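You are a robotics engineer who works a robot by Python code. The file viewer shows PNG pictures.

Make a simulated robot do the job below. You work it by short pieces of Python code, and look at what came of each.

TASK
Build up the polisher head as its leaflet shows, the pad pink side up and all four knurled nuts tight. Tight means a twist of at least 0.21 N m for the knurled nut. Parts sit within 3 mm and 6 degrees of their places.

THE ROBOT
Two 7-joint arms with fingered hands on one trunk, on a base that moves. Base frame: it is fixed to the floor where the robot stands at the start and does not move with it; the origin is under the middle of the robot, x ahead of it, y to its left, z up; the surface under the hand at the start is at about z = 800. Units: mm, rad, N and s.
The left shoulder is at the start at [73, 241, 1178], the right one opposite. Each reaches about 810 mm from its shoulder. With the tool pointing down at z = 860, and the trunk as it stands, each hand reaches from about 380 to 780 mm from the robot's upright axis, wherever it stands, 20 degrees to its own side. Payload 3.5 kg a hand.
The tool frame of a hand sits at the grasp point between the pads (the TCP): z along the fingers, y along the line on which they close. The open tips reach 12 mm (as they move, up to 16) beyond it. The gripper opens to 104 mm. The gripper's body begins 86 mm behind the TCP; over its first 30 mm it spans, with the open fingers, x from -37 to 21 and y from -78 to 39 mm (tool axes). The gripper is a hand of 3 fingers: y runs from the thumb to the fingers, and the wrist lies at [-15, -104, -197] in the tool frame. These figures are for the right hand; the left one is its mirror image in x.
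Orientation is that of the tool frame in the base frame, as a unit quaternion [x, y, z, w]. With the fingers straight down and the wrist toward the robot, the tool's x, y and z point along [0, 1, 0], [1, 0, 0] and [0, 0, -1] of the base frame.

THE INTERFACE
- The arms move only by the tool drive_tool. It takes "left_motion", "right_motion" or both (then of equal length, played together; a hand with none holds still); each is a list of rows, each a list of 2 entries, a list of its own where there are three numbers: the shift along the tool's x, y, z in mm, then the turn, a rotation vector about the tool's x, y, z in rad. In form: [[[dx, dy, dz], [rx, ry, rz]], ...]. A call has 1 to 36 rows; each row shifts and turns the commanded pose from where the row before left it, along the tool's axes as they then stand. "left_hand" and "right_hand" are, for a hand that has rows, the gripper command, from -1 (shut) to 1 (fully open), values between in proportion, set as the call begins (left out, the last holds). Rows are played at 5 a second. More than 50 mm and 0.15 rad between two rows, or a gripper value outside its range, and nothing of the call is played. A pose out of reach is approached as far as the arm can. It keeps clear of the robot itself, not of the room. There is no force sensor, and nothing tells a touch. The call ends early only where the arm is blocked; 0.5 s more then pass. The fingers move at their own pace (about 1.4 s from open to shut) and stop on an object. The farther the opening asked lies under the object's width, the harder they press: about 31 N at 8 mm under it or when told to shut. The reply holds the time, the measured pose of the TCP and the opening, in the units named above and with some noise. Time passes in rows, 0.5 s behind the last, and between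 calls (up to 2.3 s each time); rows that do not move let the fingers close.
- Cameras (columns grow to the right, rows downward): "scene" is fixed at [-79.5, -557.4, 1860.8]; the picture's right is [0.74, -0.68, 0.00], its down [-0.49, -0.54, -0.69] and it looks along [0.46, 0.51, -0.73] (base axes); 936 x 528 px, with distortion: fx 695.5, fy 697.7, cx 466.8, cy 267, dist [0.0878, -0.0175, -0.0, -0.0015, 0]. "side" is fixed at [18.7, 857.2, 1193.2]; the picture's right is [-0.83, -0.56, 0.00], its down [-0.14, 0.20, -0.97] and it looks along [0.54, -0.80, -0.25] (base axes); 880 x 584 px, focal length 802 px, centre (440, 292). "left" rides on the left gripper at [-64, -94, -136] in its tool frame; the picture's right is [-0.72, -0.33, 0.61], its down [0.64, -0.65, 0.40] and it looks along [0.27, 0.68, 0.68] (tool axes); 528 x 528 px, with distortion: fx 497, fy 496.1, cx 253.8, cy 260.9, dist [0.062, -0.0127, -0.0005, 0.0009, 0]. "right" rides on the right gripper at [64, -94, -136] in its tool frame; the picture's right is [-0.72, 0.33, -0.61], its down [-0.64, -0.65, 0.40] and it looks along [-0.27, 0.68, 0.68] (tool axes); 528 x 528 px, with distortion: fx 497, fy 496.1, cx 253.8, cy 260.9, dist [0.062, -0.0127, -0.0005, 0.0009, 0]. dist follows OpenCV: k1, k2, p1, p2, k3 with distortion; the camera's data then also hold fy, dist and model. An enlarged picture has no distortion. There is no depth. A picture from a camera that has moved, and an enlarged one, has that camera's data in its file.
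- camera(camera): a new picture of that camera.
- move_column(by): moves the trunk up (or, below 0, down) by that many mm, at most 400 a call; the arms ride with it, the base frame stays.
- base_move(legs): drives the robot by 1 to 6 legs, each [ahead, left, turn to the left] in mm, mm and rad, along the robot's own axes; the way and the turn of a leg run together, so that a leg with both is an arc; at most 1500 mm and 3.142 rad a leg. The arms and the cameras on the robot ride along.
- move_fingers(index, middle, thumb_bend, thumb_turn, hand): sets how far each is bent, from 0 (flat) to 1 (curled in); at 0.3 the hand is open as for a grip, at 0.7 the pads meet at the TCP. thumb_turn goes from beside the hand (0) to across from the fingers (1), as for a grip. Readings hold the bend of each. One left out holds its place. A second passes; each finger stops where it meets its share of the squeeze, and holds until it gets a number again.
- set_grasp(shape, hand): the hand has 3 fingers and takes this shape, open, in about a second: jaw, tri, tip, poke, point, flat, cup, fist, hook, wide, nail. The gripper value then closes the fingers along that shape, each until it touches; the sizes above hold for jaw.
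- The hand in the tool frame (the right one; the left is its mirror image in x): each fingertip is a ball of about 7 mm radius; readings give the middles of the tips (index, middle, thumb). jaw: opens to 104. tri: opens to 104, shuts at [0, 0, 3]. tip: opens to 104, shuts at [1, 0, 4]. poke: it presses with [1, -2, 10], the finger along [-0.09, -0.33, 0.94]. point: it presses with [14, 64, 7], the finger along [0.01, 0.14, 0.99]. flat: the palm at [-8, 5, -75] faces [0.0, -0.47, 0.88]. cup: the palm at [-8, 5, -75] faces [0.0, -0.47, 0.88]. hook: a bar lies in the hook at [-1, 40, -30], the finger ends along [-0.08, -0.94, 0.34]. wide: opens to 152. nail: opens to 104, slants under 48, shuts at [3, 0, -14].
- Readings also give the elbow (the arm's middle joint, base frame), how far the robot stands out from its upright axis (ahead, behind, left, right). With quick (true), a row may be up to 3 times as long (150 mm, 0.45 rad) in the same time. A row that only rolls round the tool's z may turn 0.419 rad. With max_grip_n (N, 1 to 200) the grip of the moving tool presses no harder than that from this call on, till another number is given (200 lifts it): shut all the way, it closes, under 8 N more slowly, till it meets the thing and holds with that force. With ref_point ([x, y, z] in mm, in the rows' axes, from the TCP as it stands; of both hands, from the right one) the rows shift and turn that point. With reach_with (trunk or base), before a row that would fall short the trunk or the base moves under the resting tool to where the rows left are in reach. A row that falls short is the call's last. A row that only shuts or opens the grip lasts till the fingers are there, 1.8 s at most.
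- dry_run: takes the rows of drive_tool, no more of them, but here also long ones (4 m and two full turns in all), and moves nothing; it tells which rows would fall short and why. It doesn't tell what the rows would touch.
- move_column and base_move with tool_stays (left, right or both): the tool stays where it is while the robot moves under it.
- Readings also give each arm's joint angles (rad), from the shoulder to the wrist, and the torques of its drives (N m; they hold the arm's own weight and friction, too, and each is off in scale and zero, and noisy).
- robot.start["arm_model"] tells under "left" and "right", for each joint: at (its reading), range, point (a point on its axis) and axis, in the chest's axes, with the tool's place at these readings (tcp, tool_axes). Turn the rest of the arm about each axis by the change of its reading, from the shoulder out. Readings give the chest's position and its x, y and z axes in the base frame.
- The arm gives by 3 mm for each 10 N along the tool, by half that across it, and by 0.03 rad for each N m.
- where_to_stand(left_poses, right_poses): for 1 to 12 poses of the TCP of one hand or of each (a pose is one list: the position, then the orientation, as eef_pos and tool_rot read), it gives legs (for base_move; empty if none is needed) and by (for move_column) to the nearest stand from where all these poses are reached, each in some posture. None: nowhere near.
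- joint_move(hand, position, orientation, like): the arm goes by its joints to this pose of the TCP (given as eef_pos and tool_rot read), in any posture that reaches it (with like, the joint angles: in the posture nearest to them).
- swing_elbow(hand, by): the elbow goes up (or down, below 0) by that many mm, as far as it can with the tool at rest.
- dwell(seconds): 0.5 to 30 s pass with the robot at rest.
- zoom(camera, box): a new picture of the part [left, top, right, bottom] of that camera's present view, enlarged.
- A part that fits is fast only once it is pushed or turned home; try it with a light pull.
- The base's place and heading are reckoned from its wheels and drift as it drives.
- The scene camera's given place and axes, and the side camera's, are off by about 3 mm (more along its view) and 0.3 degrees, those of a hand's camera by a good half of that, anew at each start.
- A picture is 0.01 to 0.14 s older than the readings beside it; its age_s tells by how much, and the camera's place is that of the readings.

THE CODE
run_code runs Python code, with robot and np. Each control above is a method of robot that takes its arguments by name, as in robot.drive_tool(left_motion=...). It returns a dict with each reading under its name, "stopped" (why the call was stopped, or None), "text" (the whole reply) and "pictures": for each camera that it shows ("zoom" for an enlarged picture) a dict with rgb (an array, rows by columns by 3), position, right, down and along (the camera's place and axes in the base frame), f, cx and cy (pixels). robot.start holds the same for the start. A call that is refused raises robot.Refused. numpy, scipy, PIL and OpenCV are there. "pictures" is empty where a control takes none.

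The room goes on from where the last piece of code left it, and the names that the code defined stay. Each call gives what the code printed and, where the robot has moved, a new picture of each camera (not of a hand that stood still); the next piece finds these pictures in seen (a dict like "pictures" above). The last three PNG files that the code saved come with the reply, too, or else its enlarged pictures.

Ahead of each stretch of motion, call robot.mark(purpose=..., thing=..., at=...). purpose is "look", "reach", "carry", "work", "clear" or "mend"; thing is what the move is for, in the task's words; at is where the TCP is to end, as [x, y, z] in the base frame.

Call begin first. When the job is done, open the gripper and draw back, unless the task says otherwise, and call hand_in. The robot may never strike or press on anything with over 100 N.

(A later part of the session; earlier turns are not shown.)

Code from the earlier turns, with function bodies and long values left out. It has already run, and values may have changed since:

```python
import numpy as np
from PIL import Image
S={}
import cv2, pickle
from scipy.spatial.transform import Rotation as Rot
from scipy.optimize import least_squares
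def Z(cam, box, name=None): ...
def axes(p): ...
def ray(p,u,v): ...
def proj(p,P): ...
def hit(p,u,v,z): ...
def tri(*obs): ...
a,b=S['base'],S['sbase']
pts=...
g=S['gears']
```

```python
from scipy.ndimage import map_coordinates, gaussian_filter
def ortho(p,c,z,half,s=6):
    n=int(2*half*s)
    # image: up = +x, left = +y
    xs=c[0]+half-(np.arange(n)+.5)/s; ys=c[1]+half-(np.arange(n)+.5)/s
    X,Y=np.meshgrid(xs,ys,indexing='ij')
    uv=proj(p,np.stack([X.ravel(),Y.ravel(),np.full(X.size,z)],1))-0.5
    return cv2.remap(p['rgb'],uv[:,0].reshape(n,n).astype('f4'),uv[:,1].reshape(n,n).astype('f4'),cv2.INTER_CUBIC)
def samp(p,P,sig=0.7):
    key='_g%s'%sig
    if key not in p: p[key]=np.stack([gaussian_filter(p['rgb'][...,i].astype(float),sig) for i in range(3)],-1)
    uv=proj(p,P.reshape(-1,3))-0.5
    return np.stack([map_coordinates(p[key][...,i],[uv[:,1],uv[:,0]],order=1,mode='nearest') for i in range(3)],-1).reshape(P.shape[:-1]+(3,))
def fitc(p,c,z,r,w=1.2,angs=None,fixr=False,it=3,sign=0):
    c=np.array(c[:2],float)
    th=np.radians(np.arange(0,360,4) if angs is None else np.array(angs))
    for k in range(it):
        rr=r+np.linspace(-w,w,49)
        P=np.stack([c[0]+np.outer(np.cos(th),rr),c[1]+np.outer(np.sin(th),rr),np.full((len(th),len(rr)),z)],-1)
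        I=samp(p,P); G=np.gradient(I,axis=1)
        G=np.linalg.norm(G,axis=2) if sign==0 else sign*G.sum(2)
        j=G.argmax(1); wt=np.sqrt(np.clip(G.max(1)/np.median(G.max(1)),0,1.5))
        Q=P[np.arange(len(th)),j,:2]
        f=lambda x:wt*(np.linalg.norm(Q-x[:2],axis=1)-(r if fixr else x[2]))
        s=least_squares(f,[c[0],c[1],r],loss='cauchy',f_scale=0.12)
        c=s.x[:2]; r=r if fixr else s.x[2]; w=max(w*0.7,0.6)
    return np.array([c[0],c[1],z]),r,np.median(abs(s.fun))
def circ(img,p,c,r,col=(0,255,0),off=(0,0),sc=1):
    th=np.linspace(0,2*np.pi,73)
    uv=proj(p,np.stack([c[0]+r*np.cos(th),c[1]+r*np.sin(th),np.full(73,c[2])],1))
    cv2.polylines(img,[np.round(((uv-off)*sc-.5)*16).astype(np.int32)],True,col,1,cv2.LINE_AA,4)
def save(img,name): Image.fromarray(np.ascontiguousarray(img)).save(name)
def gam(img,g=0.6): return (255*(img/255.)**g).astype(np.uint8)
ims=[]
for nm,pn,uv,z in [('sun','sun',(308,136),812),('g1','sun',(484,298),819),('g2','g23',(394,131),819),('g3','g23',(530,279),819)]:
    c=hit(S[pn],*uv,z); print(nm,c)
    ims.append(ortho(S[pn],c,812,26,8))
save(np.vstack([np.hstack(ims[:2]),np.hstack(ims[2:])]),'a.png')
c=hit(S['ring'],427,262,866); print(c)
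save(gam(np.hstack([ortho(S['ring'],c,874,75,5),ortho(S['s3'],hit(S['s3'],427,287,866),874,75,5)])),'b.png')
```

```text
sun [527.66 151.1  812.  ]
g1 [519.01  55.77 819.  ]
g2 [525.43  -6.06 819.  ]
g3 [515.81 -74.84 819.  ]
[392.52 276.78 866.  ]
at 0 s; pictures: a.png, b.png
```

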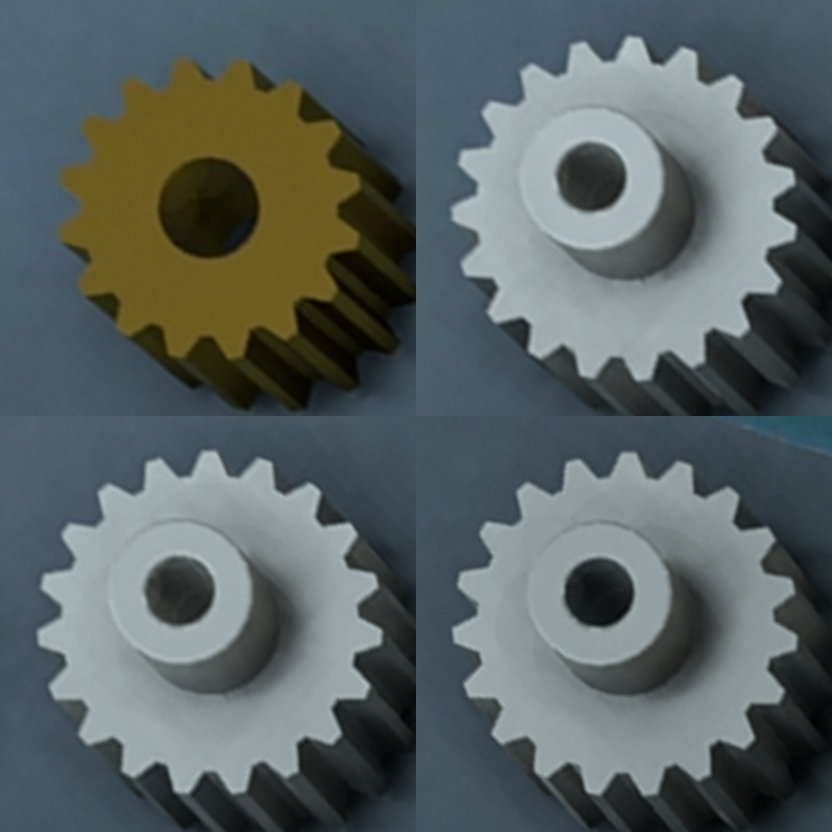

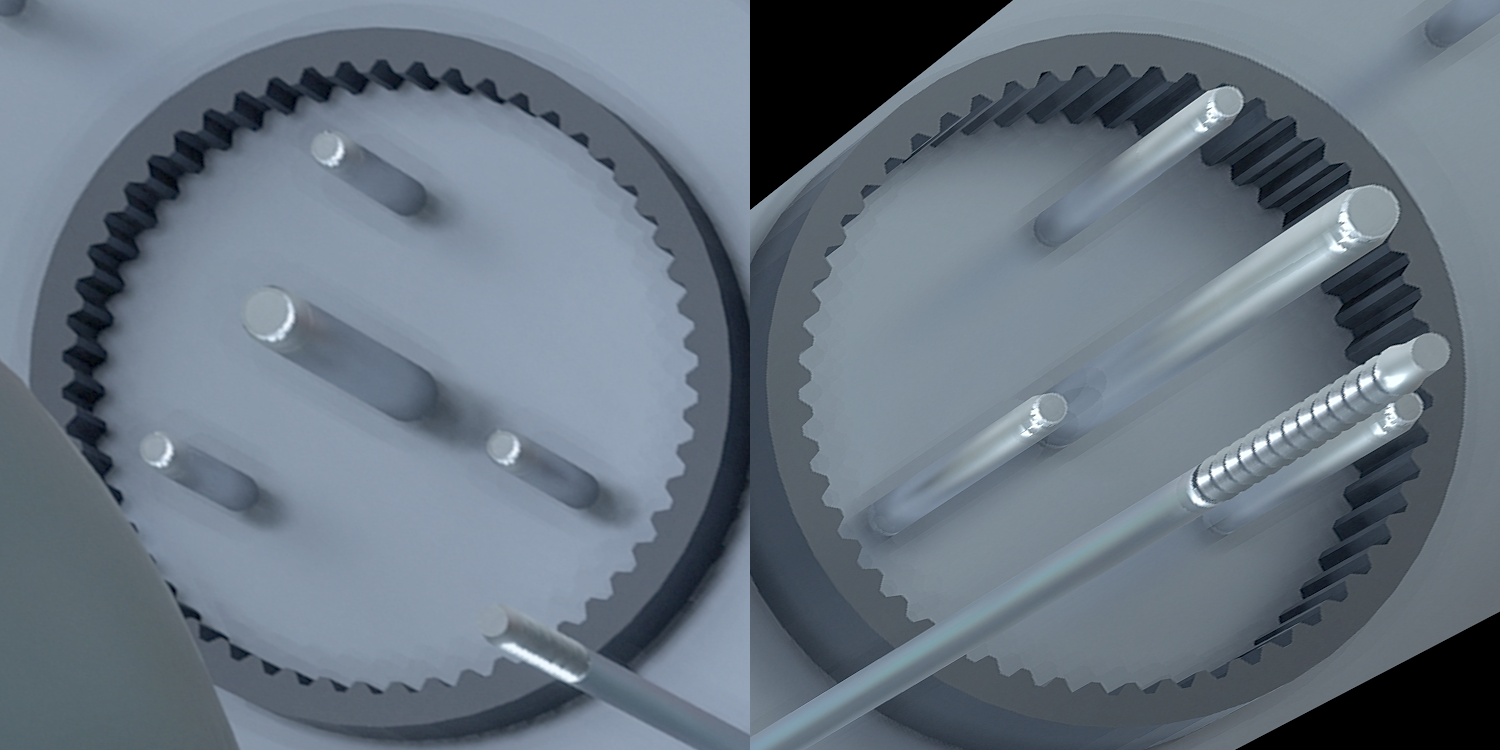

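```python
AM=robot.start['arm_model']
def rotm(a,t):
    K=np.array([[0,-a[2],a[1]],[a[2],0,-a[0]],[-a[1],a[0],0]]); return np.eye(3)+np.sin(t)*K+(1-np.cos(t))*K@K
class Arm:
    def __init__(s,m):
        s.q0=np.array(m['at']);s.rng=np.array(m['range']);s.pt=np.array(m['point']);s.ax=np.array(m['axis']);s.ax/=np.linalg.norm(s.ax,axis=1)[:,None]
        s.tcp=np.array(m['tcp']);s.R0=np.array(m['tool_axes']).T
    def fk(s,q,full=False):
        R=np.eye(3);t=np.zeros(3);A=[];Pn=[]
        for i in range(7):
            A.append(R@s.ax[i]);Pn.append(R@s.pt[i]+t)
            Ri=rotm(s.ax[i],q[i]-s.q0[i]); t=t+R@(s.pt[i]-Ri@s.pt[i]); R=R@Ri
        p=R@s.tcp+t;Rt=R@s.R0
        if full: return p,Rt,np.array(A),np.array(Pn)
        return p,Rt
    def jac(s,q):
        p,R,A,Pn=s.fk(q,True); return p,R,np.vstack([np.cross(A,p-Pn).T,A.T])
    def ik(s,p,R,q,m=0.03,it=60):
        q=np.array(q,float); lo=s.rng[:,0]+m;hi=s.rng[:,1]-m
        for k in range(it):
            pc,Rc,J=s.jac(q); e=np.r_[(p-pc)/300,Rot.from_matrix(R@Rc.T).as_rotvec()]
            if np.linalg.norm(e)<1e-3: return q,True
            J=J.copy();J[:3]/=300; free=np.ones(7,bool)
            for _ in range(3):
                Jf=J*free; dq=Jf.T@np.linalg.solve(Jf@Jf.T+1e-4*np.eye(6),e)
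                bad=((q<=lo+1e-9)&(dq<0))|((q>=hi-1e-9)&(dq>0))
                if not bad.any():break
                free&=~bad
            dq*=min(1,0.4/max(abs(dq).max(),1e-9)); q=np.clip(q+dq,lo,hi)
        return q,False
ARM={h:Arm(AM[h]) for h in ('left','right')}
def Rdown(psi,tilt=0):
    c,s=np.cos(np.radians(psi)),np.sin(np.radians(psi))
    return np.array([[-s,c,0],[c,s,0],[0,0,-1.]]).T@rotm(np.array([1.,0,0]),np.radians(tilt))
st=robot.start
CP=np.array(st['chest position']);CR=np.array(st['chest axes']).T
for h in ARM:
    p,R=ARM[h].fk(st[h+'_joint angles']); print(h,CP+CR@p,st[h+'_eef_pos'])
def yawrange(h,P,dxyz,q0=None,psi0=None,tilt=0):
    A=ARM[h]; cp=CP+np.array(dxyz); p=CR.T@(np.array(P)-cp)
    psi0=(-40 if h=='left' else 40) if psi0 is None else psi0
    q,ok=A.ik(p,CR.T@Rdown(psi0,tilt),A.q0 if q0 is None else q0,it=150)
    if not ok: return None
    out=[]
    for sg in (-1,1):
        qq=q.copy();ps=psi0
        while abs(ps-psi0)<300:
            q2,ok=A.ik(p,CR.T@Rdown(ps+sg*10,tilt),qq)
            if not ok or abs(q2-qq).max()>0.9:break
            qq=q2;ps+=sg*10
        out.append(ps)
    return out
sites={'sFL':(474,358,945),'sFR':(474,198,945),'sNR':(315,198,945),'sNL':(315,358,945),'C':(395,278,880),'g3':(517,-75,810),'nut':(303,74,810),'nut4':(320,-35,810),'pad':(650,-90,820),'plate':(624,301,830)}
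for d in [(0,0,0),(0,0,100),(0,0,200),(-80,0,0),(-80,-100,0),(-80,-100,100),(-50,-150,100)]:
    print(d,{k:yawrange('left',P,d) for k,P in sites.items()})
```

```text
left [ 420.33  334.69 1151.12] [419.9, 333.6, 1150.0]
right [ 506.26  -52.4  1072.64] [506.7, -52.0, 1071.9]
(0, 0, 0) {'sFL': [-200, 130], 'sFR': [-220, 110], 'sNR': None, 'sNL': [-230, -30], 'C': [-240, 0], 'g3': [-110, 40], 'nut': [-310, 60], 'nut4': [-270, 40], 'pad': None, 'plate': [-70, 100]}
(0, 0, 100) {'sFL': [-190, 130], 'sFR': [-220, 80], 'sNR': None, 'sNL': [-240, -10], 'C': [-240, 110], 'g3': [-90, 30], 'nut': [-300, 90], 'nut4': [-260, 60], 'pad': None, 'plate': [-50, 80]}
(0, 0, 200) {'sFL': [-170, 200], 'sFR': [-210, 110], 'sNR': [-300, 100], 'sNL': [-250, 140], 'C': [-220, 220], 'g3': [-50, -10], 'nut': [-270, 140], 'nut4': [-170, 70], 'pad': None, 'plate': None}
(-80, 0, 0) {'sFL': [-120, 160], 'sFR': [-150, 150], 'sNR': [-250, -30], 'sNL': [-220, 10], 'C': [-210, 110], 'g3': [-70, 20], 'nut': [-260, 60], 'nut4': [-240, 40], 'pad': None, 'plate': None}
(-80, -100, 0) {'sFL': [-80, 140], 'sFR': [-140, 160], 'sNR': [-230, -20], 'sNL': [-190, 130], 'C': [-190, 130], 'g3': [-90, 60], 'nut': [-260, 80], 'nut4': [-250, 60], 'pad': None, 'plate': None}
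(-80, -100, 100) {'sFL': [-70, 130], 'sFR': [-120, 150], 'sNR': [-230, 100], 'sNL': [-190, 240], 'C': [-180, 210], 'g3': [-70, 40], 'nut': [-250, 110], 'nut4': [-240, 90], 'pad': None, 'plate': None}
(-50, -150, 100) {'sFL': [-60, 140], 'sFR': [-140, 180], 'sNR': [-230, 110], 'sNL': [-180, 250], 'C': [-170, 220], 'g3': [-90, 70], 'nut': [-270, 120], 'nut4': [-260, 90], 'pad': None, 'plate': None}
at 0 s; pictures: none, as the robot has not moved
```

```python
for d in [(0,0,0),(0,100,0),(0,150,0),(0,200,0),(-40,150,0),(0,150,80),(-40,200,60)]:
    print(d,{k:yawrange('right',P,d) for k,P in sites.items()})
def quat(R): return Rot.from_matrix(R).as_quat().round(5).tolist()
poses=[list(sites[k])+quat(Rdown(ps)) for k,ps in [('sFL',50),('sFR',50),('sNR',70),('sNL',70),('C',60),('g3',30),('nut',60),('pad',20),('plate',40)]]
r=robot.where_to_stand(right_poses=poses); print(r['text'])
```

```text
(0, 0, 0) {'sFL': None, 'sFR': [10, 110], 'sNR': [20, 150], 'sNL': None, 'C': None, 'g3': [-70, 150], 'nut': [-30, 230], 'nut4': [-50, 280], 'pad': [-50, 70], 'plate': None}
(0, 100, 0) {'sFL': None, 'sFR': [-50, 140], 'sNR': [-30, 210], 'sNL': None, 'C': [0, 140], 'g3': [-120, 190], 'nut': [-50, 290], 'nut4': [40, 310], 'pad': [-70, 70], 'plate': None}
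(0, 150, 0) {'sFL': [20, 100], 'sFR': [-80, 170], 'sNR': [-40, 280], 'sNL': [30, 140], 'C': [-30, 160], 'g3': [-120, 190], 'nut': [-60, 310], 'nut4': [40, 300], 'pad': [-80, 60], 'plate': None}
(0, 200, 0) {'sFL': [-10, 120], 'sFR': [-110, 220], 'sNR': None, 'sNL': [0, 170], 'C': [-60, 200], 'g3': [-130, 180], 'nut': None, 'nut4': [30, 290], 'pad': [-80, 60], 'plate': [0, 50]}
(-40, 150, 0) {'sFL': [20, 90], 'sFR': [-70, 140], 'sNR': [-60, 260], 'sNL': [20, 140], 'C': [-30, 150], 'g3': [-130, 120], 'nut': [-60, 280], 'nut4': [-80, 280], 'pad': [-60, 40], 'plate': None}
(0, 150, 80) {'sFL': [20, 100], 'sFR': [-80, 160], 'sNR': [-50, 280], 'sNL': [20, 140], 'C': [-30, 150], 'g3': [-140, 130], 'nut': [-80, 310], 'nut4': [-100, 290], 'pad': [-60, 50], 'plate': None}
(-40, 200, 60) {'sFL': [-10, 100], 'sFR': [-100, 150], 'sNR': [-50, 270], 'sNL': [-10, 160], 'C': [-30, 160], 'g3': [-120, 100], 'nut': [-90, 290], 'nut4': [-110, 270], 'pad': None, 'plate': None}
legs: [[75.0, 75.0, 0.0], [0.0, 0.0, 1.047]]
by: 200.0
at 0 s; pictures: scene, side
```

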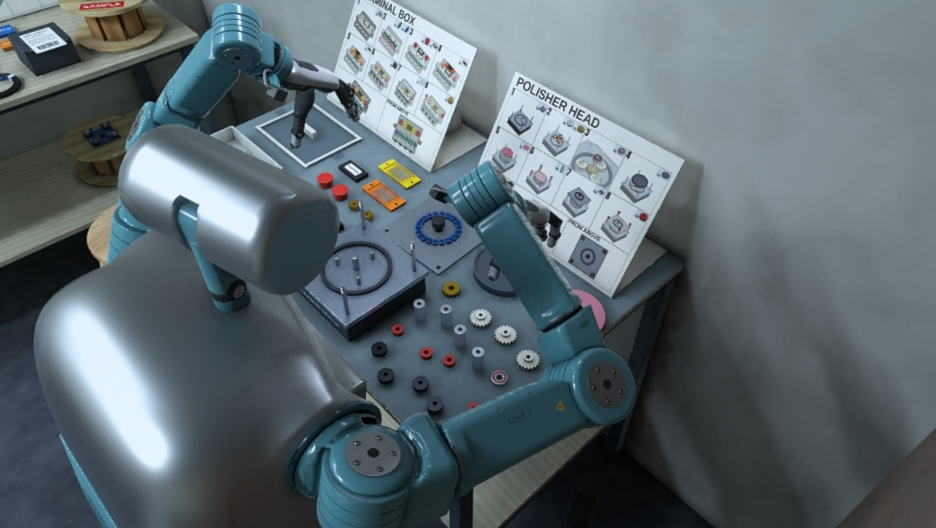

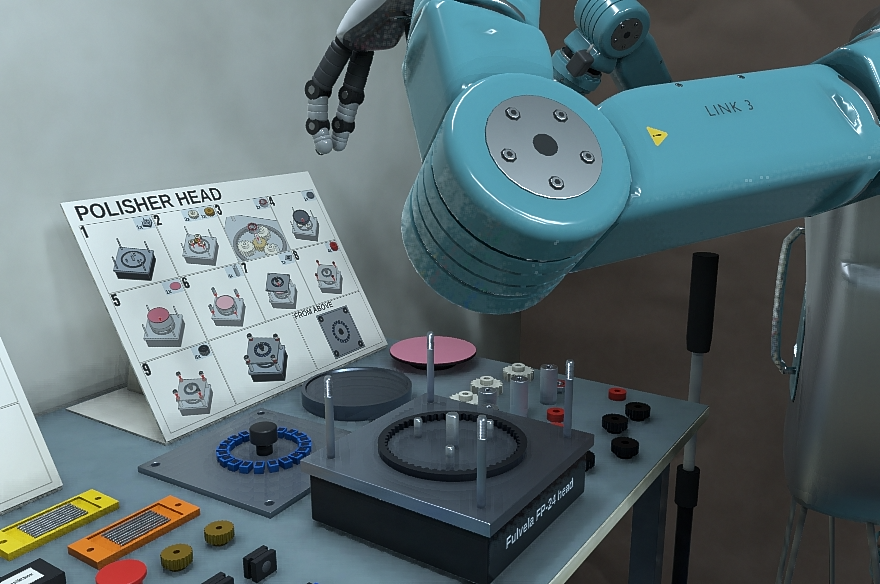

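```python
S['r2']=Z('right',[0,110,210,400],'a.png')
S['l3']=Z('left',[440,60,528,210],'b.png')
for z in (815,820,825):
    c=hit(S['r1'],285,153,z); print('pad r',z,fitc(S['r1'],c,z,63,w=5,it=5,angs=np.arange(-120,60,3)), fitc(S['r1'],c,z,63,w=5,it=5))
    c=hit(S['s1'],341,170,z); print('pad s',z,fitc(S['s1'],c,z,63,w=5,it=5))
    c=hit(S['s5'],421,205,z); print('platen s',z,fitc(S['s5'],c,z,70,w=3,it=5))
print('leaflet corner R',tri((S['r1'],395,46),(S['s1'],76,150)))
print('leaflet corner L',tri((S['l1'],135,154),(S['s4'],137,228)))
for uv,uv2 in [((327,45),(501,113)),((102,251),(97,309)),((268,474),(533,456))]:
    print('plate hole',tri((S['l1'],*uv),(S['s4'],*uv2)))
print('stud FL',tri((S['l2'],147,121),(S['s5'],253,155)),tri((S['l2'],147,121),(S['base'],440,23)))
print('g3',tri((S['r1'],144,430),(S['g23'],530,279)),tri((S['r1'],144,430),(S['s2'],115,74)))
z=Z('side',[0,150,440,440]); 
print('leaflet top R',tri((seen['scene'],685,160),(seen['side'],309,171)),'top L',tri((seen['scene'],516,71),(seen['side'],61,203)))
```

```text
pad r 815 (array([652.57, -67.02, 815.  ]), np.float64(63.75092303550678), np.float64(0.12622788036219812)) (array([652.4, -66.8, 815. ]), np.float64(63.9012289898335), np.float64(0.06191982025853759))
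pad s 815 (array([664.44, -77.93, 815.  ]), np.float64(64.01734044751842), np.float64(0.17652368935338913))
platen s 815 (array([662.42, 100.53, 815.  ]), np.float64(71.89381522689906), np.float64(0.15189684191630742))
pad r 820 (array([649.46, -65.99, 820.  ]), np.float64(62.94850552058464), np.float64(0.12031220076728862)) (array([649.31, -65.8 , 820.  ]), np.float64(63.083754549979695), np.float64(0.06347579754170211))
pad s 820 (array([655.91, -65.54, 820.  ]), np.float64(63.16229452710531), np.float64(0.18747123080710892))
platen s 820 (array([653.9 , 110.63, 820.  ]), np.float64(70.99101348643138), np.float64(0.14482378272370328))
pad r 825 (array([646.38, -65.  , 825.  ]), np.float64(62.11442338344347), np.float64(0.1179873270459143)) (array([646.21, -64.79, 825.  ]), np.float64(62.26349357712493), np.float64(0.06038042841956097))
pad s 825 (array([647.41, -53.22, 825.  ]), np.float64(62.32725589291614), np.float64(0.17807152170062074))
platen s 825 (array([645.36, 120.58, 825.  ]), np.float64(70.00429632609051), np.float64(0.14789217348528555))
leaflet corner R (array([753.31, -84.47, 801.43]), array([1.65, 1.65]))
leaflet corner L (array([751.47, 332.38, 798.16]), array([1.08, 1.08]))
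plate hole (array([718.26, 216.73, 802.5 ]), array([1.1, 1.1]))
plate hole (array([708.17, 378.72, 803.04]), array([0.9, 0.9]))
plate hole (array([546.45, 369.77, 804.05]), array([1.12, 1.12]))
stud FL (array([479.9 , 352.41, 941.63]), array([1.53, 1.53])) (array([471.34, 350.25, 948.71]), array([3.71, 3.71]))
g3 (array([512.72, -76.87, 823.6 ]), array([0.43, 0.43])) (array([516.36, -76.5 , 819.13]), array([3.07, 3.07]))
leaflet top R (array([ 902.21,  -78.05, 1066.77]), array([1.84, 1.84])) top L (array([ 889.92,  344.95, 1067.14]), array([2.6, 2.6]))
at 0 s; pictures: a.png, b.png
```

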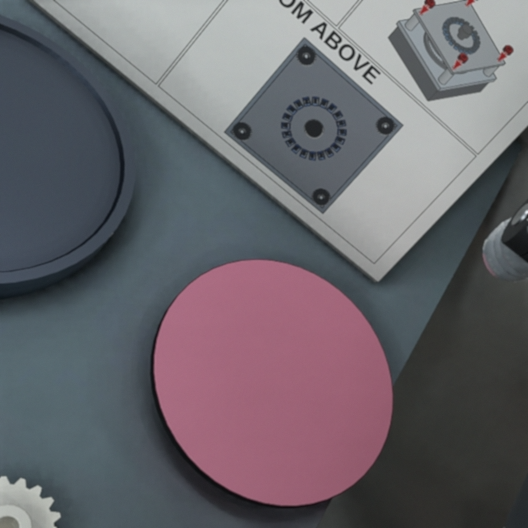

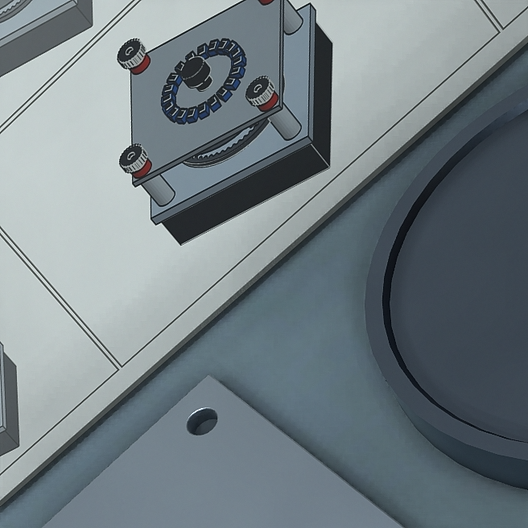

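```python
from scipy.spatial.transform import Slerp
LAST=dict(robot.start)
def pose(h,r=None):
    r=r or LAST; return np.array(r[h+'_eef_pos'],float),Rot.from_quat(r[h+'_tool_rot']).as_matrix()
CMD={h:(pose(h)[0],Rdown(0)) for h in ARM}
def rows_of(p0,R0,poses):
    rows=[]
    for p,R in poses:
        rows.append([(R0.T@(p-p0)).tolist(),Rot.from_matrix(R0.T@R).as_rotvec().tolist()]); p0,R0=p,R
    return rows
def dry(h,seq):
    rows=rows_of(*CMD[h],[(np.array(p,float),R) for p,R in seq])
    r=robot.dry_run(**{h+'_motion':rows}); return r
sites.update(pad=(651,-64,820),platen=(650,110,812),plate=(626,296,832))
for d in [(0,-100,0),(0,-130,60),(0,-130,100),(0,-80,150)]:
    print(d,{k:yawrange('left',P,d,psi0=-10) for k,P in sites.items()})
d=np.array([0,-130,60])
r=dry('left',[(np.array(sites[k])-d,Rdown(ps)) for k,ps in [('g3',-20),('C',0),('pad',-15),('C',0),('platen',-20),('nut',-50),('sNR',-20),('sNL',0),('sFL',0),('plate',0)]])
print(r['text']); print({k:v for k,v in r.items() if k not in('text','pictures')})
```

```text
(0, -100, 0) {'sFL': [-170, 160], 'sFR': [-210, 120], 'sNR': None, 'sNL': [-200, 20], 'C': [-210, 110], 'g3': [-140, 70], 'nut': None, 'nut4': [-290, 60], 'pad': [-60, 40], 'plate': [-50, 100], 'platen': [-60, 70]}
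(0, -130, 60) {'sFL': [-120, 160], 'sFR': [-200, 120], 'sNR': None, 'sNL': [-190, 270], 'C': [-200, 240], 'g3': [-130, 100], 'nut': [-300, 100], 'nut4': [-300, 80], 'pad': [-50, 30], 'plate': [-30, 90], 'platen': [-50, 70]}
(0, -130, 100) {'sFL': [-110, 190], 'sFR': [-200, 120], 'sNR': None, 'sNL': [-190, 270], 'C': [-200, 240], 'g3': [-110, 80], 'nut': [-290, 110], 'nut4': [-300, 90], 'pad': [-40, 20], 'plate': [-20, 80], 'platen': [-40, 50]}
(0, -80, 150) {'sFL': [-150, 200], 'sFR': [-200, 120], 'sNR': [-280, -10], 'sNL': [-210, 270], 'C': [-210, 240], 'g3': [-90, 50], 'nut': [-290, 120], 'nut4': [-270, 100], 'pad': None, 'plate': [-20, 60], 'platen': [-20, 30]}
left hand would fall short: row 7 (row 7: joint 4 at its end (1 is at the shoulder); short by 35.0 mm and 0.105 rad; another posture of the arm reaches the last pose; with reach_with the robot looks for a place from which the rows are in reach)
left fingertips at the last pose, as now bent (base frame): [[684.0, 421.0, 769.0], [685.0, 438.0, 768.0], [567.0, 427.0, 770.0]]
{'stopped': None, 'left hand would fall short': 'row 7 (row 7: joint 4 at its end (1 is at the shoulder); short by 35.0 mm and 0.105 rad; another posture of the arm reaches the last pose; with reach_with the robot looks for a place from which the rows are in reach)', 'left fingertips at the last pose, as now bent (base frame)': [[684.0, 421.0, 769.0], [685.0, 438.0, 768.0], [567.0, 427.0, 770.0]]}
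at 0 s; pictures: scene, side
```

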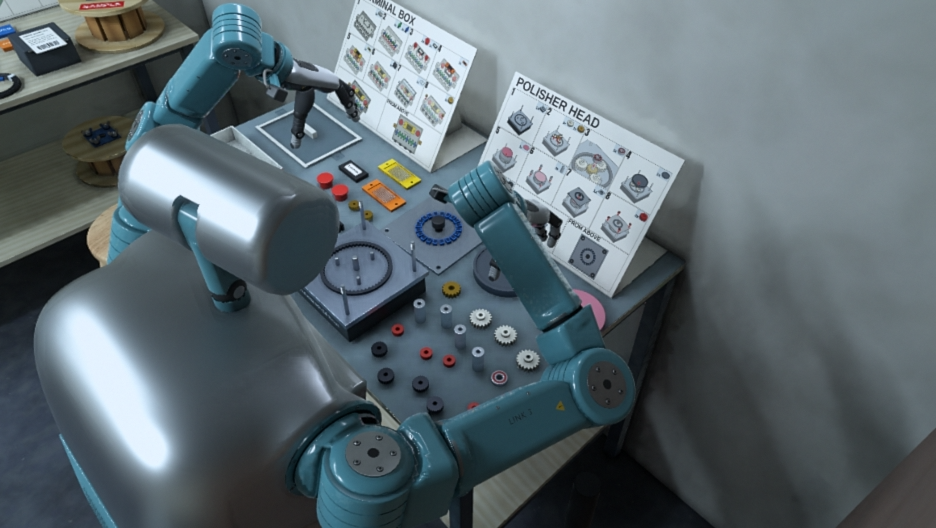

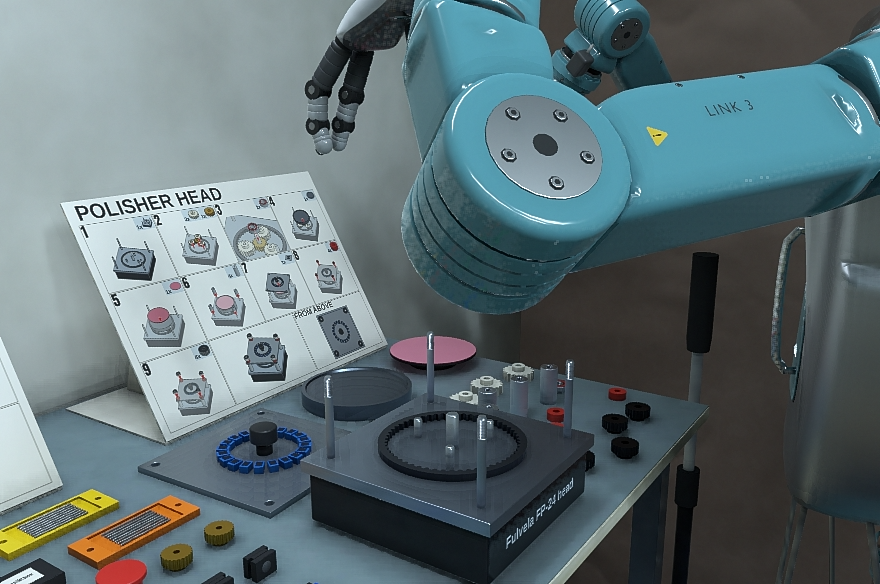

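```python
def tips(h,r=None):
    r=r or LAST; p,R=pose(h,r); return p+np.array(r[h+'_fingertips'])@R.T
def markpts(p,P,rad=7):
    img=p['rgb'].copy()
    for x in np.atleast_2d(P):
        uv=proj(p,x); d=(x-p['position'])@axes(p)[2]
        cv2.circle(img,tuple(np.round((uv-.5)*16).astype(int)),int(16*rad*p['f']/d),(0,255,0),1,cv2.LINE_AA,4)
    return img
S['tipside']=Z('side',[260,75,407,172]); save(markpts(S['tipside'],tips('left')),'a.png')
S['tipscene']=Z('scene',[250,75,406,163]); save(markpts(S['tipscene'],tips('left')),'b.png')
S['tipl']=Z('left',[170,190,280,300]); save(markpts(S['tipl'],tips('left')),'c.png')
print('pole',tri((seen['scene'],585,480),(seen['side'],704,255)))
for k,ps in [('pad',-28),('platen',-15),('plate',0)]:
    r=dry('left',[((520,100,950),Rdown(-20)),(np.array(sites[k])+[0,0,60],Rdown(ps)),(sites[k],Rdown(ps))]); print(k,r['text'].split('\n')[0])
```

```text
pole (array([ 349.  , -336.23,  949.45]), array([1.93, 1.93]))
pad left hand would fall short: row 2 (row 2: the arm would meet the other arm; short by 8.0 mm and 0.0 rad; another posture of the arm reaches the last pose; with reach_with the robot looks for a place from which the rows are in reach)
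platen every row is in reach
plate every row is in reach
at 0 s; pictures: scene, side, a.png, b.png, c.png
```

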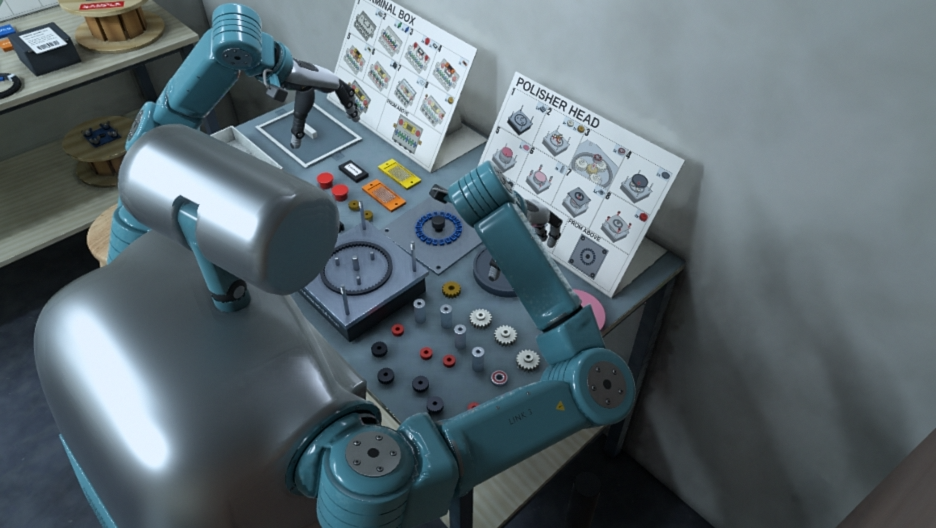

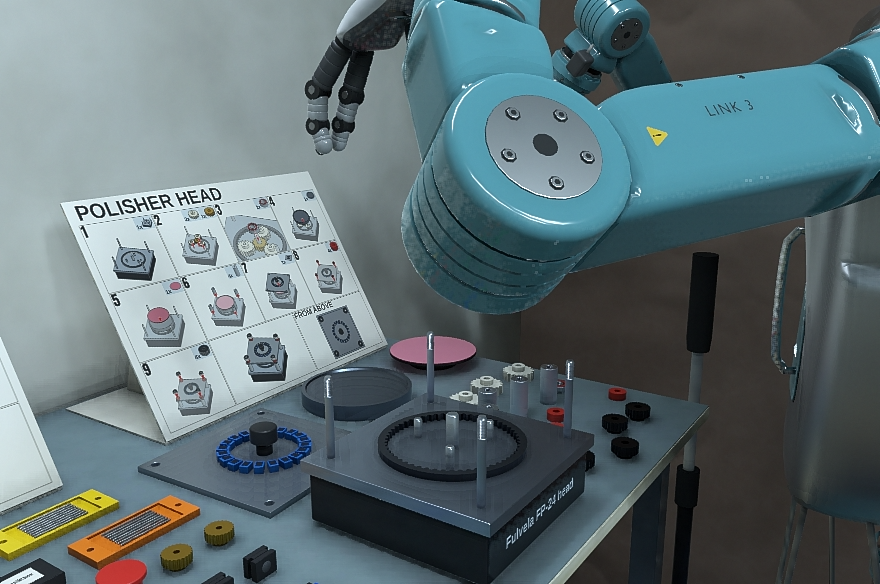

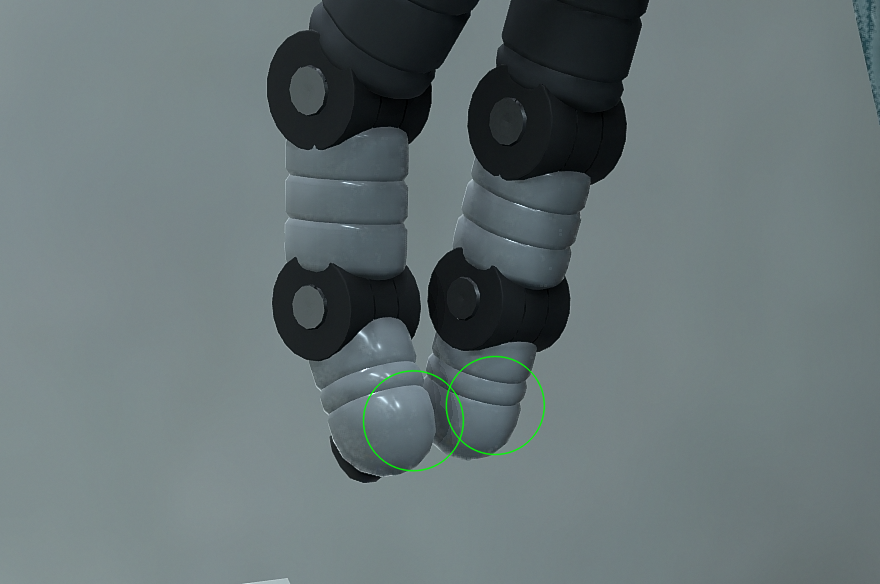

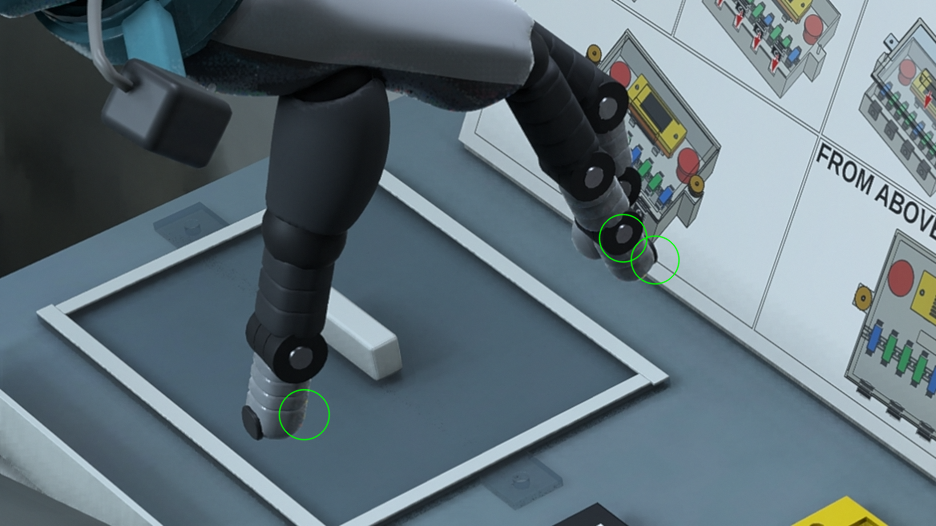

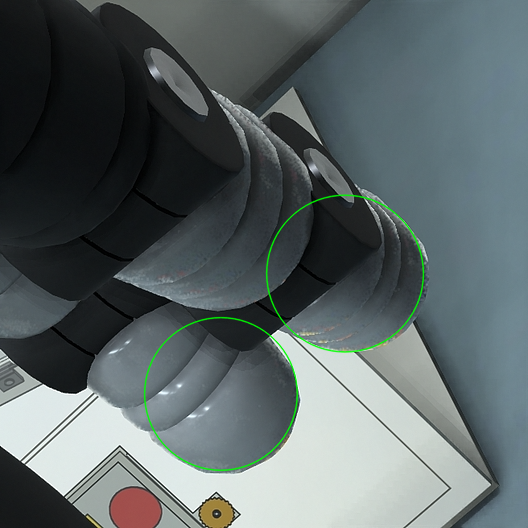

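```python
for i in range(4):
    r=robot.camera(camera='left'); p=r['pictures']['left']
    print({k:v for k,v in r.items() if k in('left_eef_pos','left_tool_rot','clock','left_fingertips')},p['position'],p['along'].tolist(),p['right'].tolist())
print(r['text'][:600])
def plan(p0,R0,wps,vmax=45,wmax=0.135,acc=14,blend=35,vend=None):
    """wps: list of (p,R[,blend]); rounded corners, smooth start and stop. Gives poses, one a row."""
    P=[np.array(p0,float)]+[np.array(w[0],float) for w in wps]; Rs=[R0]+[w[1] for w in wps]
    B=[0]+[(w[2] if len(w)>2 else blend) for w in wps]; n=len(P)-1
    rv=[Rot.from_matrix(Rs[i].T@Rs[i+1]).as_rotvec() for i in range(n)]
    L=[max(np.linalg.norm(P[i+1]-P[i]),np.linalg.norm(rv[i])*vmax/wmax,1e-6) for i in range(n)]
    cum=np.r_[0,np.cumsum(L)]
    def lin(s):
        i=min(max(np.searchsorted(cum,s,'right')-1,0),n-1); t=(s-cum[i])/L[i]
        return P[i]+t*(P[i+1]-P[i]),Rs[i]@Rot.from_rotvec(rv[i]*t).as_matrix()
    def mix(a,b,t): return a[0]+t*(b[0]-a[0]),a[1]@Rot.from_rotvec(t*Rot.from_matrix(a[1].T@b[1]).as_rotvec()).as_matrix()
    def at(s):
        for i in range(1,n):
            b=min(B[i],L[i-1]*(0.9 if i==1 else .5),L[i]*(0.9 if i==n-1 else .5))
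            if b>0 and abs(s-cum[i])<b:
                t=(s-cum[i]+b)/(2*b); a,m,c=lin(cum[i]-b),lin(cum[i]),lin(cum[i]+b)
                return mix(mix(a,m,t),mix(m,c,t),t)
        return lin(s)
    T=cum[-1]; N=1; dec=acc if vend is None else vend
    while True:
        k=np.arange(1,N+1); v=np.minimum(vmax,np.minimum(acc*k,dec*(N+1-k))).astype(float)
        if v.sum()>=T:break
        N+=1
    ss=np.cumsum(v*T/v.sum())
    return [at(s) for s in ss[:-1]]+[(P[-1],Rs[-1])]
def yaw(R): return np.degrees(np.arctan2(R[1,1],R[0,1]))
def report(h,r=None):
    r=r or LAST; p,R=pose(h,r); e=Rot.from_matrix(R@CMD[h][1].T).as_rotvec()
    print(h,'t',r.get('clock'),'pos',p,'err',p-CMD[h][0],'yaw %.1f'%yaw(R),'roterr(mrad)',(e*1000).round(1),'w',r[h+'_gripper_width'],'stopped',r['stopped'])
    print('   q',r[h+'_joint angles'],'tq',r[h+'_joint torques'],'tips',r[h+'_fingertips'],'chest',r['chest position'])
def gval(w,full=104.): return float(np.clip(2*w/full-1,-1,1))
def play(h,poses,hand=None,quiet=False,**kw):
    global LAST
    for i in range(0,len(poses),36):
        ch=poses[i:i+36]; a={h+'_motion':rows_of(*CMD[h],ch)}
        if hand is not None and i==0: a[h+'_hand']=hand
        r=robot.drive_tool(**a,**kw); LAST=r; CMD[h]=ch[-1]
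        if r['stopped']:
            print('STOPPED',r['text']); report(h); raise RuntimeError('stopped')
    if not quiet: report(h)
    return r
def go(h,wps,hand=None,quiet=False,grip_n=None,**kw):
    ex={} if grip_n is None else {'max_grip_n':grip_n}
    return play(h,plan(*CMD[h],wps,**kw),hand,quiet,**ex)
pl=plan(*CMD['left'],[((440,200,1010),Rdown(-30)),((519,56,900),Rdown(-30)),((519,56,860),Rdown(-30))])
print(np.array([np.r_[p,yaw(R)] for p,R in pl]))
```

```text
{} [ 326.7  270.3 1286.1] [0.6843, 0.2689, -0.6778] [-0.3259, -0.7188, -0.6142]
{} [ 326.7  270.3 1286.1] [0.6843, 0.2689, -0.6778] [-0.3259, -0.7188, -0.6142]
{} [ 326.7  270.3 1286.1] [0.6843, 0.2689, -0.6778] [-0.3259, -0.7188, -0.6142]
{} [ 326.7  270.3 1286.1] [0.6843, 0.2689, -0.6778] [-0.3259, -0.7188, -0.6142]
taken
[[ 421.33  324.11 1140.06   -2.13]
 [ 424.18  305.14 1120.18   -6.39]
 [ 428.46  276.68 1090.35  -12.78]
 [ 433.05  246.18 1058.4   -19.63]
 [ 437.95  215.65 1026.61  -26.31]
 [ 449.    184.24  998.21  -29.8 ]
 [ 466.36  151.95  973.29  -30.  ]
 [ 484.11  119.6   948.58  -30.  ]
 [ 501.86   87.25  923.87  -30.  ]
 [ 515.21   62.91  897.24  -30.  ]
 [ 518.78   56.4   873.57  -30.  ]
 [ 519.     56.    860.    -30.  ]]
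at 0 s; pictures: none, as the robot has not moved
```

```python
p=Z('side',[190,195,337,292])
o=np.array([753.,-84,801]); ex=np.array([-0.004,-1.,0]); up=np.array([896-752,0,1067-800.]); up/=np.linalg.norm(up); nrm=np.cross(ex,up)
def onleaf(p,u,v):
    a,d=ray(p,u,v); return a+d*((o-a)@nrm)/(d@nrm)
c=onleaf(p,410,290); n=900; s=8.5
g=(np.arange(n)-n/2)/s
P=c+g[None,:,None]*ex-g[:,None,None]*up
uv=proj(p,P.reshape(-1,3))-.5
save(cv2.remap(p['rgb'],uv[:,0].reshape(n,n).astype('f4'),uv[:,1].reshape(n,n).astype('f4'),cv2.INTER_CUBIC),'a.png')
```

```text
at 0 s; pictures: a.png
```

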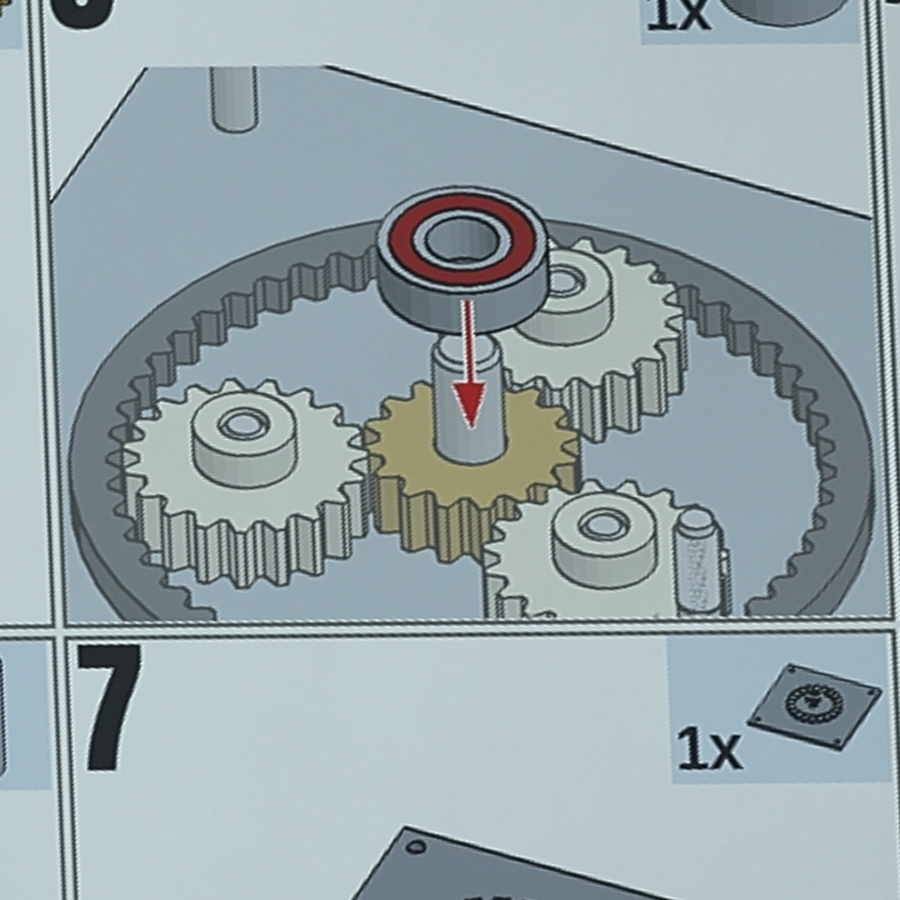

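```python
robot.mark(purpose='reach',thing='gold sun gear',at=[528,151,817])
r=robot.move_column(by=80); LAST=r; print(r['text'])
for h in ARM:
    p,R=pose(h); print(h,p,yaw(R))
```

```text
clock: 1.6
left_eef_pos: [421.0, 335.1, 1228.7]
left_tool_rot: [0.707, 0.707, -0.001, 0.0]
left_gripper_width: 103.9
left_shape: jaw
left_bend: [0.3, 0.3, 0.3, 0.97]
left_fingertips: [[-6.2, 58.0, 2.6], [10.6, 58.6, 3.8], [-0.1, -59.3, 2.6]]
left_joint angles: [1.237, 1.084, -0.374, 2.131, 1.292, -1.939, 0.719]
left_joint torques: [9.21, 2.43, 2.27, -0.58, -0.24, 0.47, 0.09]
left_elbow: [198.5, 501.4, 1221.0]
right_eef_pos: [506.9, -52.3, 1150.1]
right_tool_rot: [0.707, 0.707, -0.001, -0.001]
right_gripper_width: 103.4
right_shape: jaw
right_bend: [0.3, 0.3, 0.3, 0.97]
right_fingertips: [[6.4, 58.0, 2.2], [-10.5, 59.2, 3.8], [0.6, -59.2, 2.1]]
right_joint angles: [1.328, 0.213, -0.871, 1.822, 0.641, -2.007, 1.028]
right_joint torques: [11.0, -0.27, 6.67, 3.68, -0.61, 0.32, 0.09]
right_elbow: [339.5, -280.8, 1180.3]
trunk travel left (down, up): [-355.0, 399.0]
robot x, y, heading: [-0.9, 0.7, 0.003]
stands out: [583.0, 240.0, 580.0, 348.0]
chest position: [33.4, 0.7, 1261.5]
chest axes: [[0.9962, 0.0, -0.0876], [0.0, 1.0, -0.0001], [0.0876, 0.0001, 0.9962]]
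left [ 421.   335.1 1228.7] -5.731308806565906e-05
right [ 506.9  -52.3 1150.1] 0.0
at 2 s; pictures: scene, right, left, side
```

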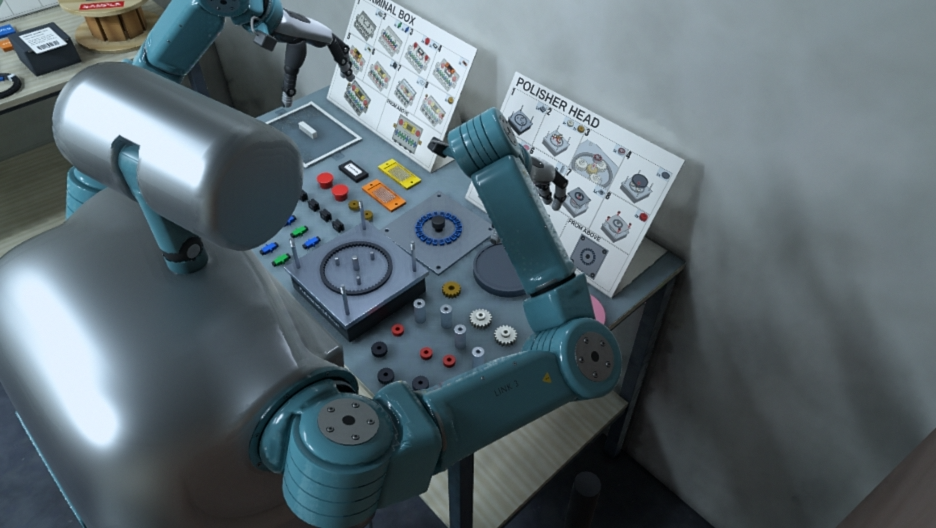

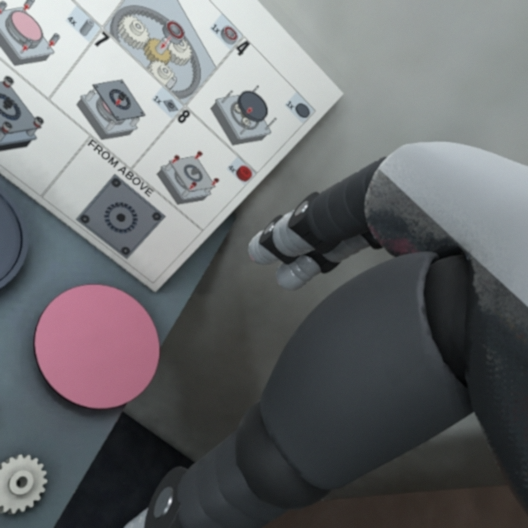

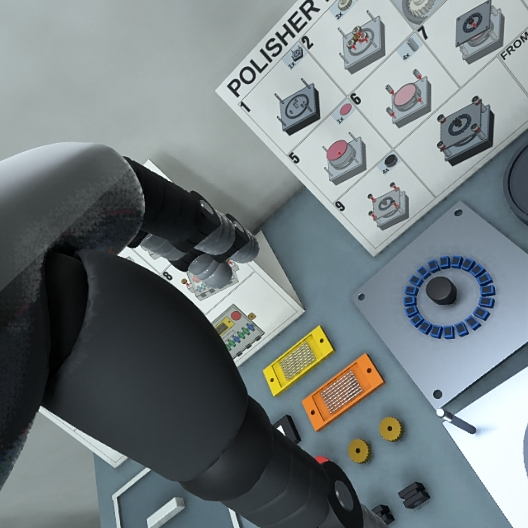

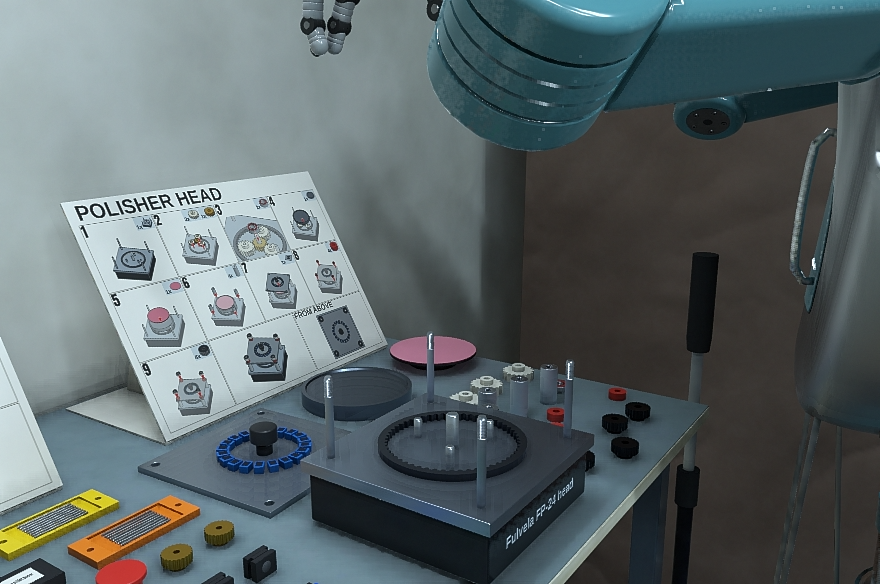

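```python
CAL=[]   # pictures for calibration; hand pictures carry the measured tool pose
def keep(p,tag):
    p['tag']=tag; p['pose']=pose('left') if p['cam']=='left' else None; CAL.append(p); return p
S['ring2']=keep(Z('scene',[280,222,436,310]),'ring2')
S['base2']=keep(Z('scene',[255,192,465,320]),'base2')
S['plate']=keep(Z('scene',[365,180,545,282]),'plate')
S['l4']=keep(Z('left',[345,190,528,440]),'l4')
S['sstud']=keep(Z('side',[310,322,590,512]),'sstud')
for h in ARM: CMD[h]=(pose(h)[0],Rdown(0))
pl=plan(*CMD['left'],[((522,160,1010),Rdown(15),90),((528,151,880),Rdown(15))])
N=len(pl); t=np.linspace(0,1,N+1)[1:]; t=np.clip(t*1.05,0,1); t=t*t*(3-2*t)
pr=[(CMD['right'][0]+x*(np.array([470,-400,1130.])-CMD['right'][0]),Rdown(0)) for x in t]
rl,rr=rows_of(*CMD['left'],pl),rows_of(*CMD['right'],pr)
print(N,max(np.linalg.norm(x[0]) for x in rr))
d=robot.dry_run(left_motion=rl,right_motion=rr); print(d['text'])
if 'short' not in d['text']:
    r=robot.drive_tool(left_motion=rl,right_motion=rr,left_hand=gval(62)); LAST=r
    CMD['left']=pl[-1];CMD['right']=pr[-1]; report('left');report('right')
```

```text
12 45.785705400139456
every row is in reach
left fingertips at the last pose, as now bent (base frame): [[585.0, 160.0, 878.0], [581.0, 177.0, 877.0], [470.0, 135.0, 879.0]]
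right fingertips at the last pose, as now bent (base frame): [[527.0, -394.0, 1128.0], [528.0, -411.0, 1127.0], [410.0, -400.0, 1129.0]]
left t 4.3 pos [527.7 150.8 880. ] err [-0.3 -0.2  0. ] yaw 14.6 roterr(mrad) [ 2.8  0.4 -6.4] w 62.2 stopped None
   q [0.925, 0.518, -1.196, 1.698, 0.323, -1.445, 1.332] tq [11.65, 0.57, 2.62, 2.07, -0.73, 0.38, 0.11] tips [[-5.4, 37.9, 4.1], [10.4, 38.1, 3.4], [-0.3, -39.4, 3.7]] chest [31.3, 0.1, 1260.0]
right t 4.3 pos [ 468.2 -400.6 1131.6] err [-1.8 -0.6  1.6] yaw 0.0 roterr(mrad) [0. 0. 0.] w 103.4 stopped None
   q [1.176, 1.396, -0.794, 1.991, 1.279, -1.326, 0.559] tq [5.89, 3.78, 8.33, 1.62, -0.56, 0.5, 0.09] tips [[6.4, 58.0, 2.2], [-10.5, 59.2, 3.8], [0.6, -59.2, 2.1]] chest [31.3, 0.1, 1260.0]
at 4 s; pictures: scene, right, left, side, 052_zoom.png, 053_zoom.png, 054_zoom.png
```

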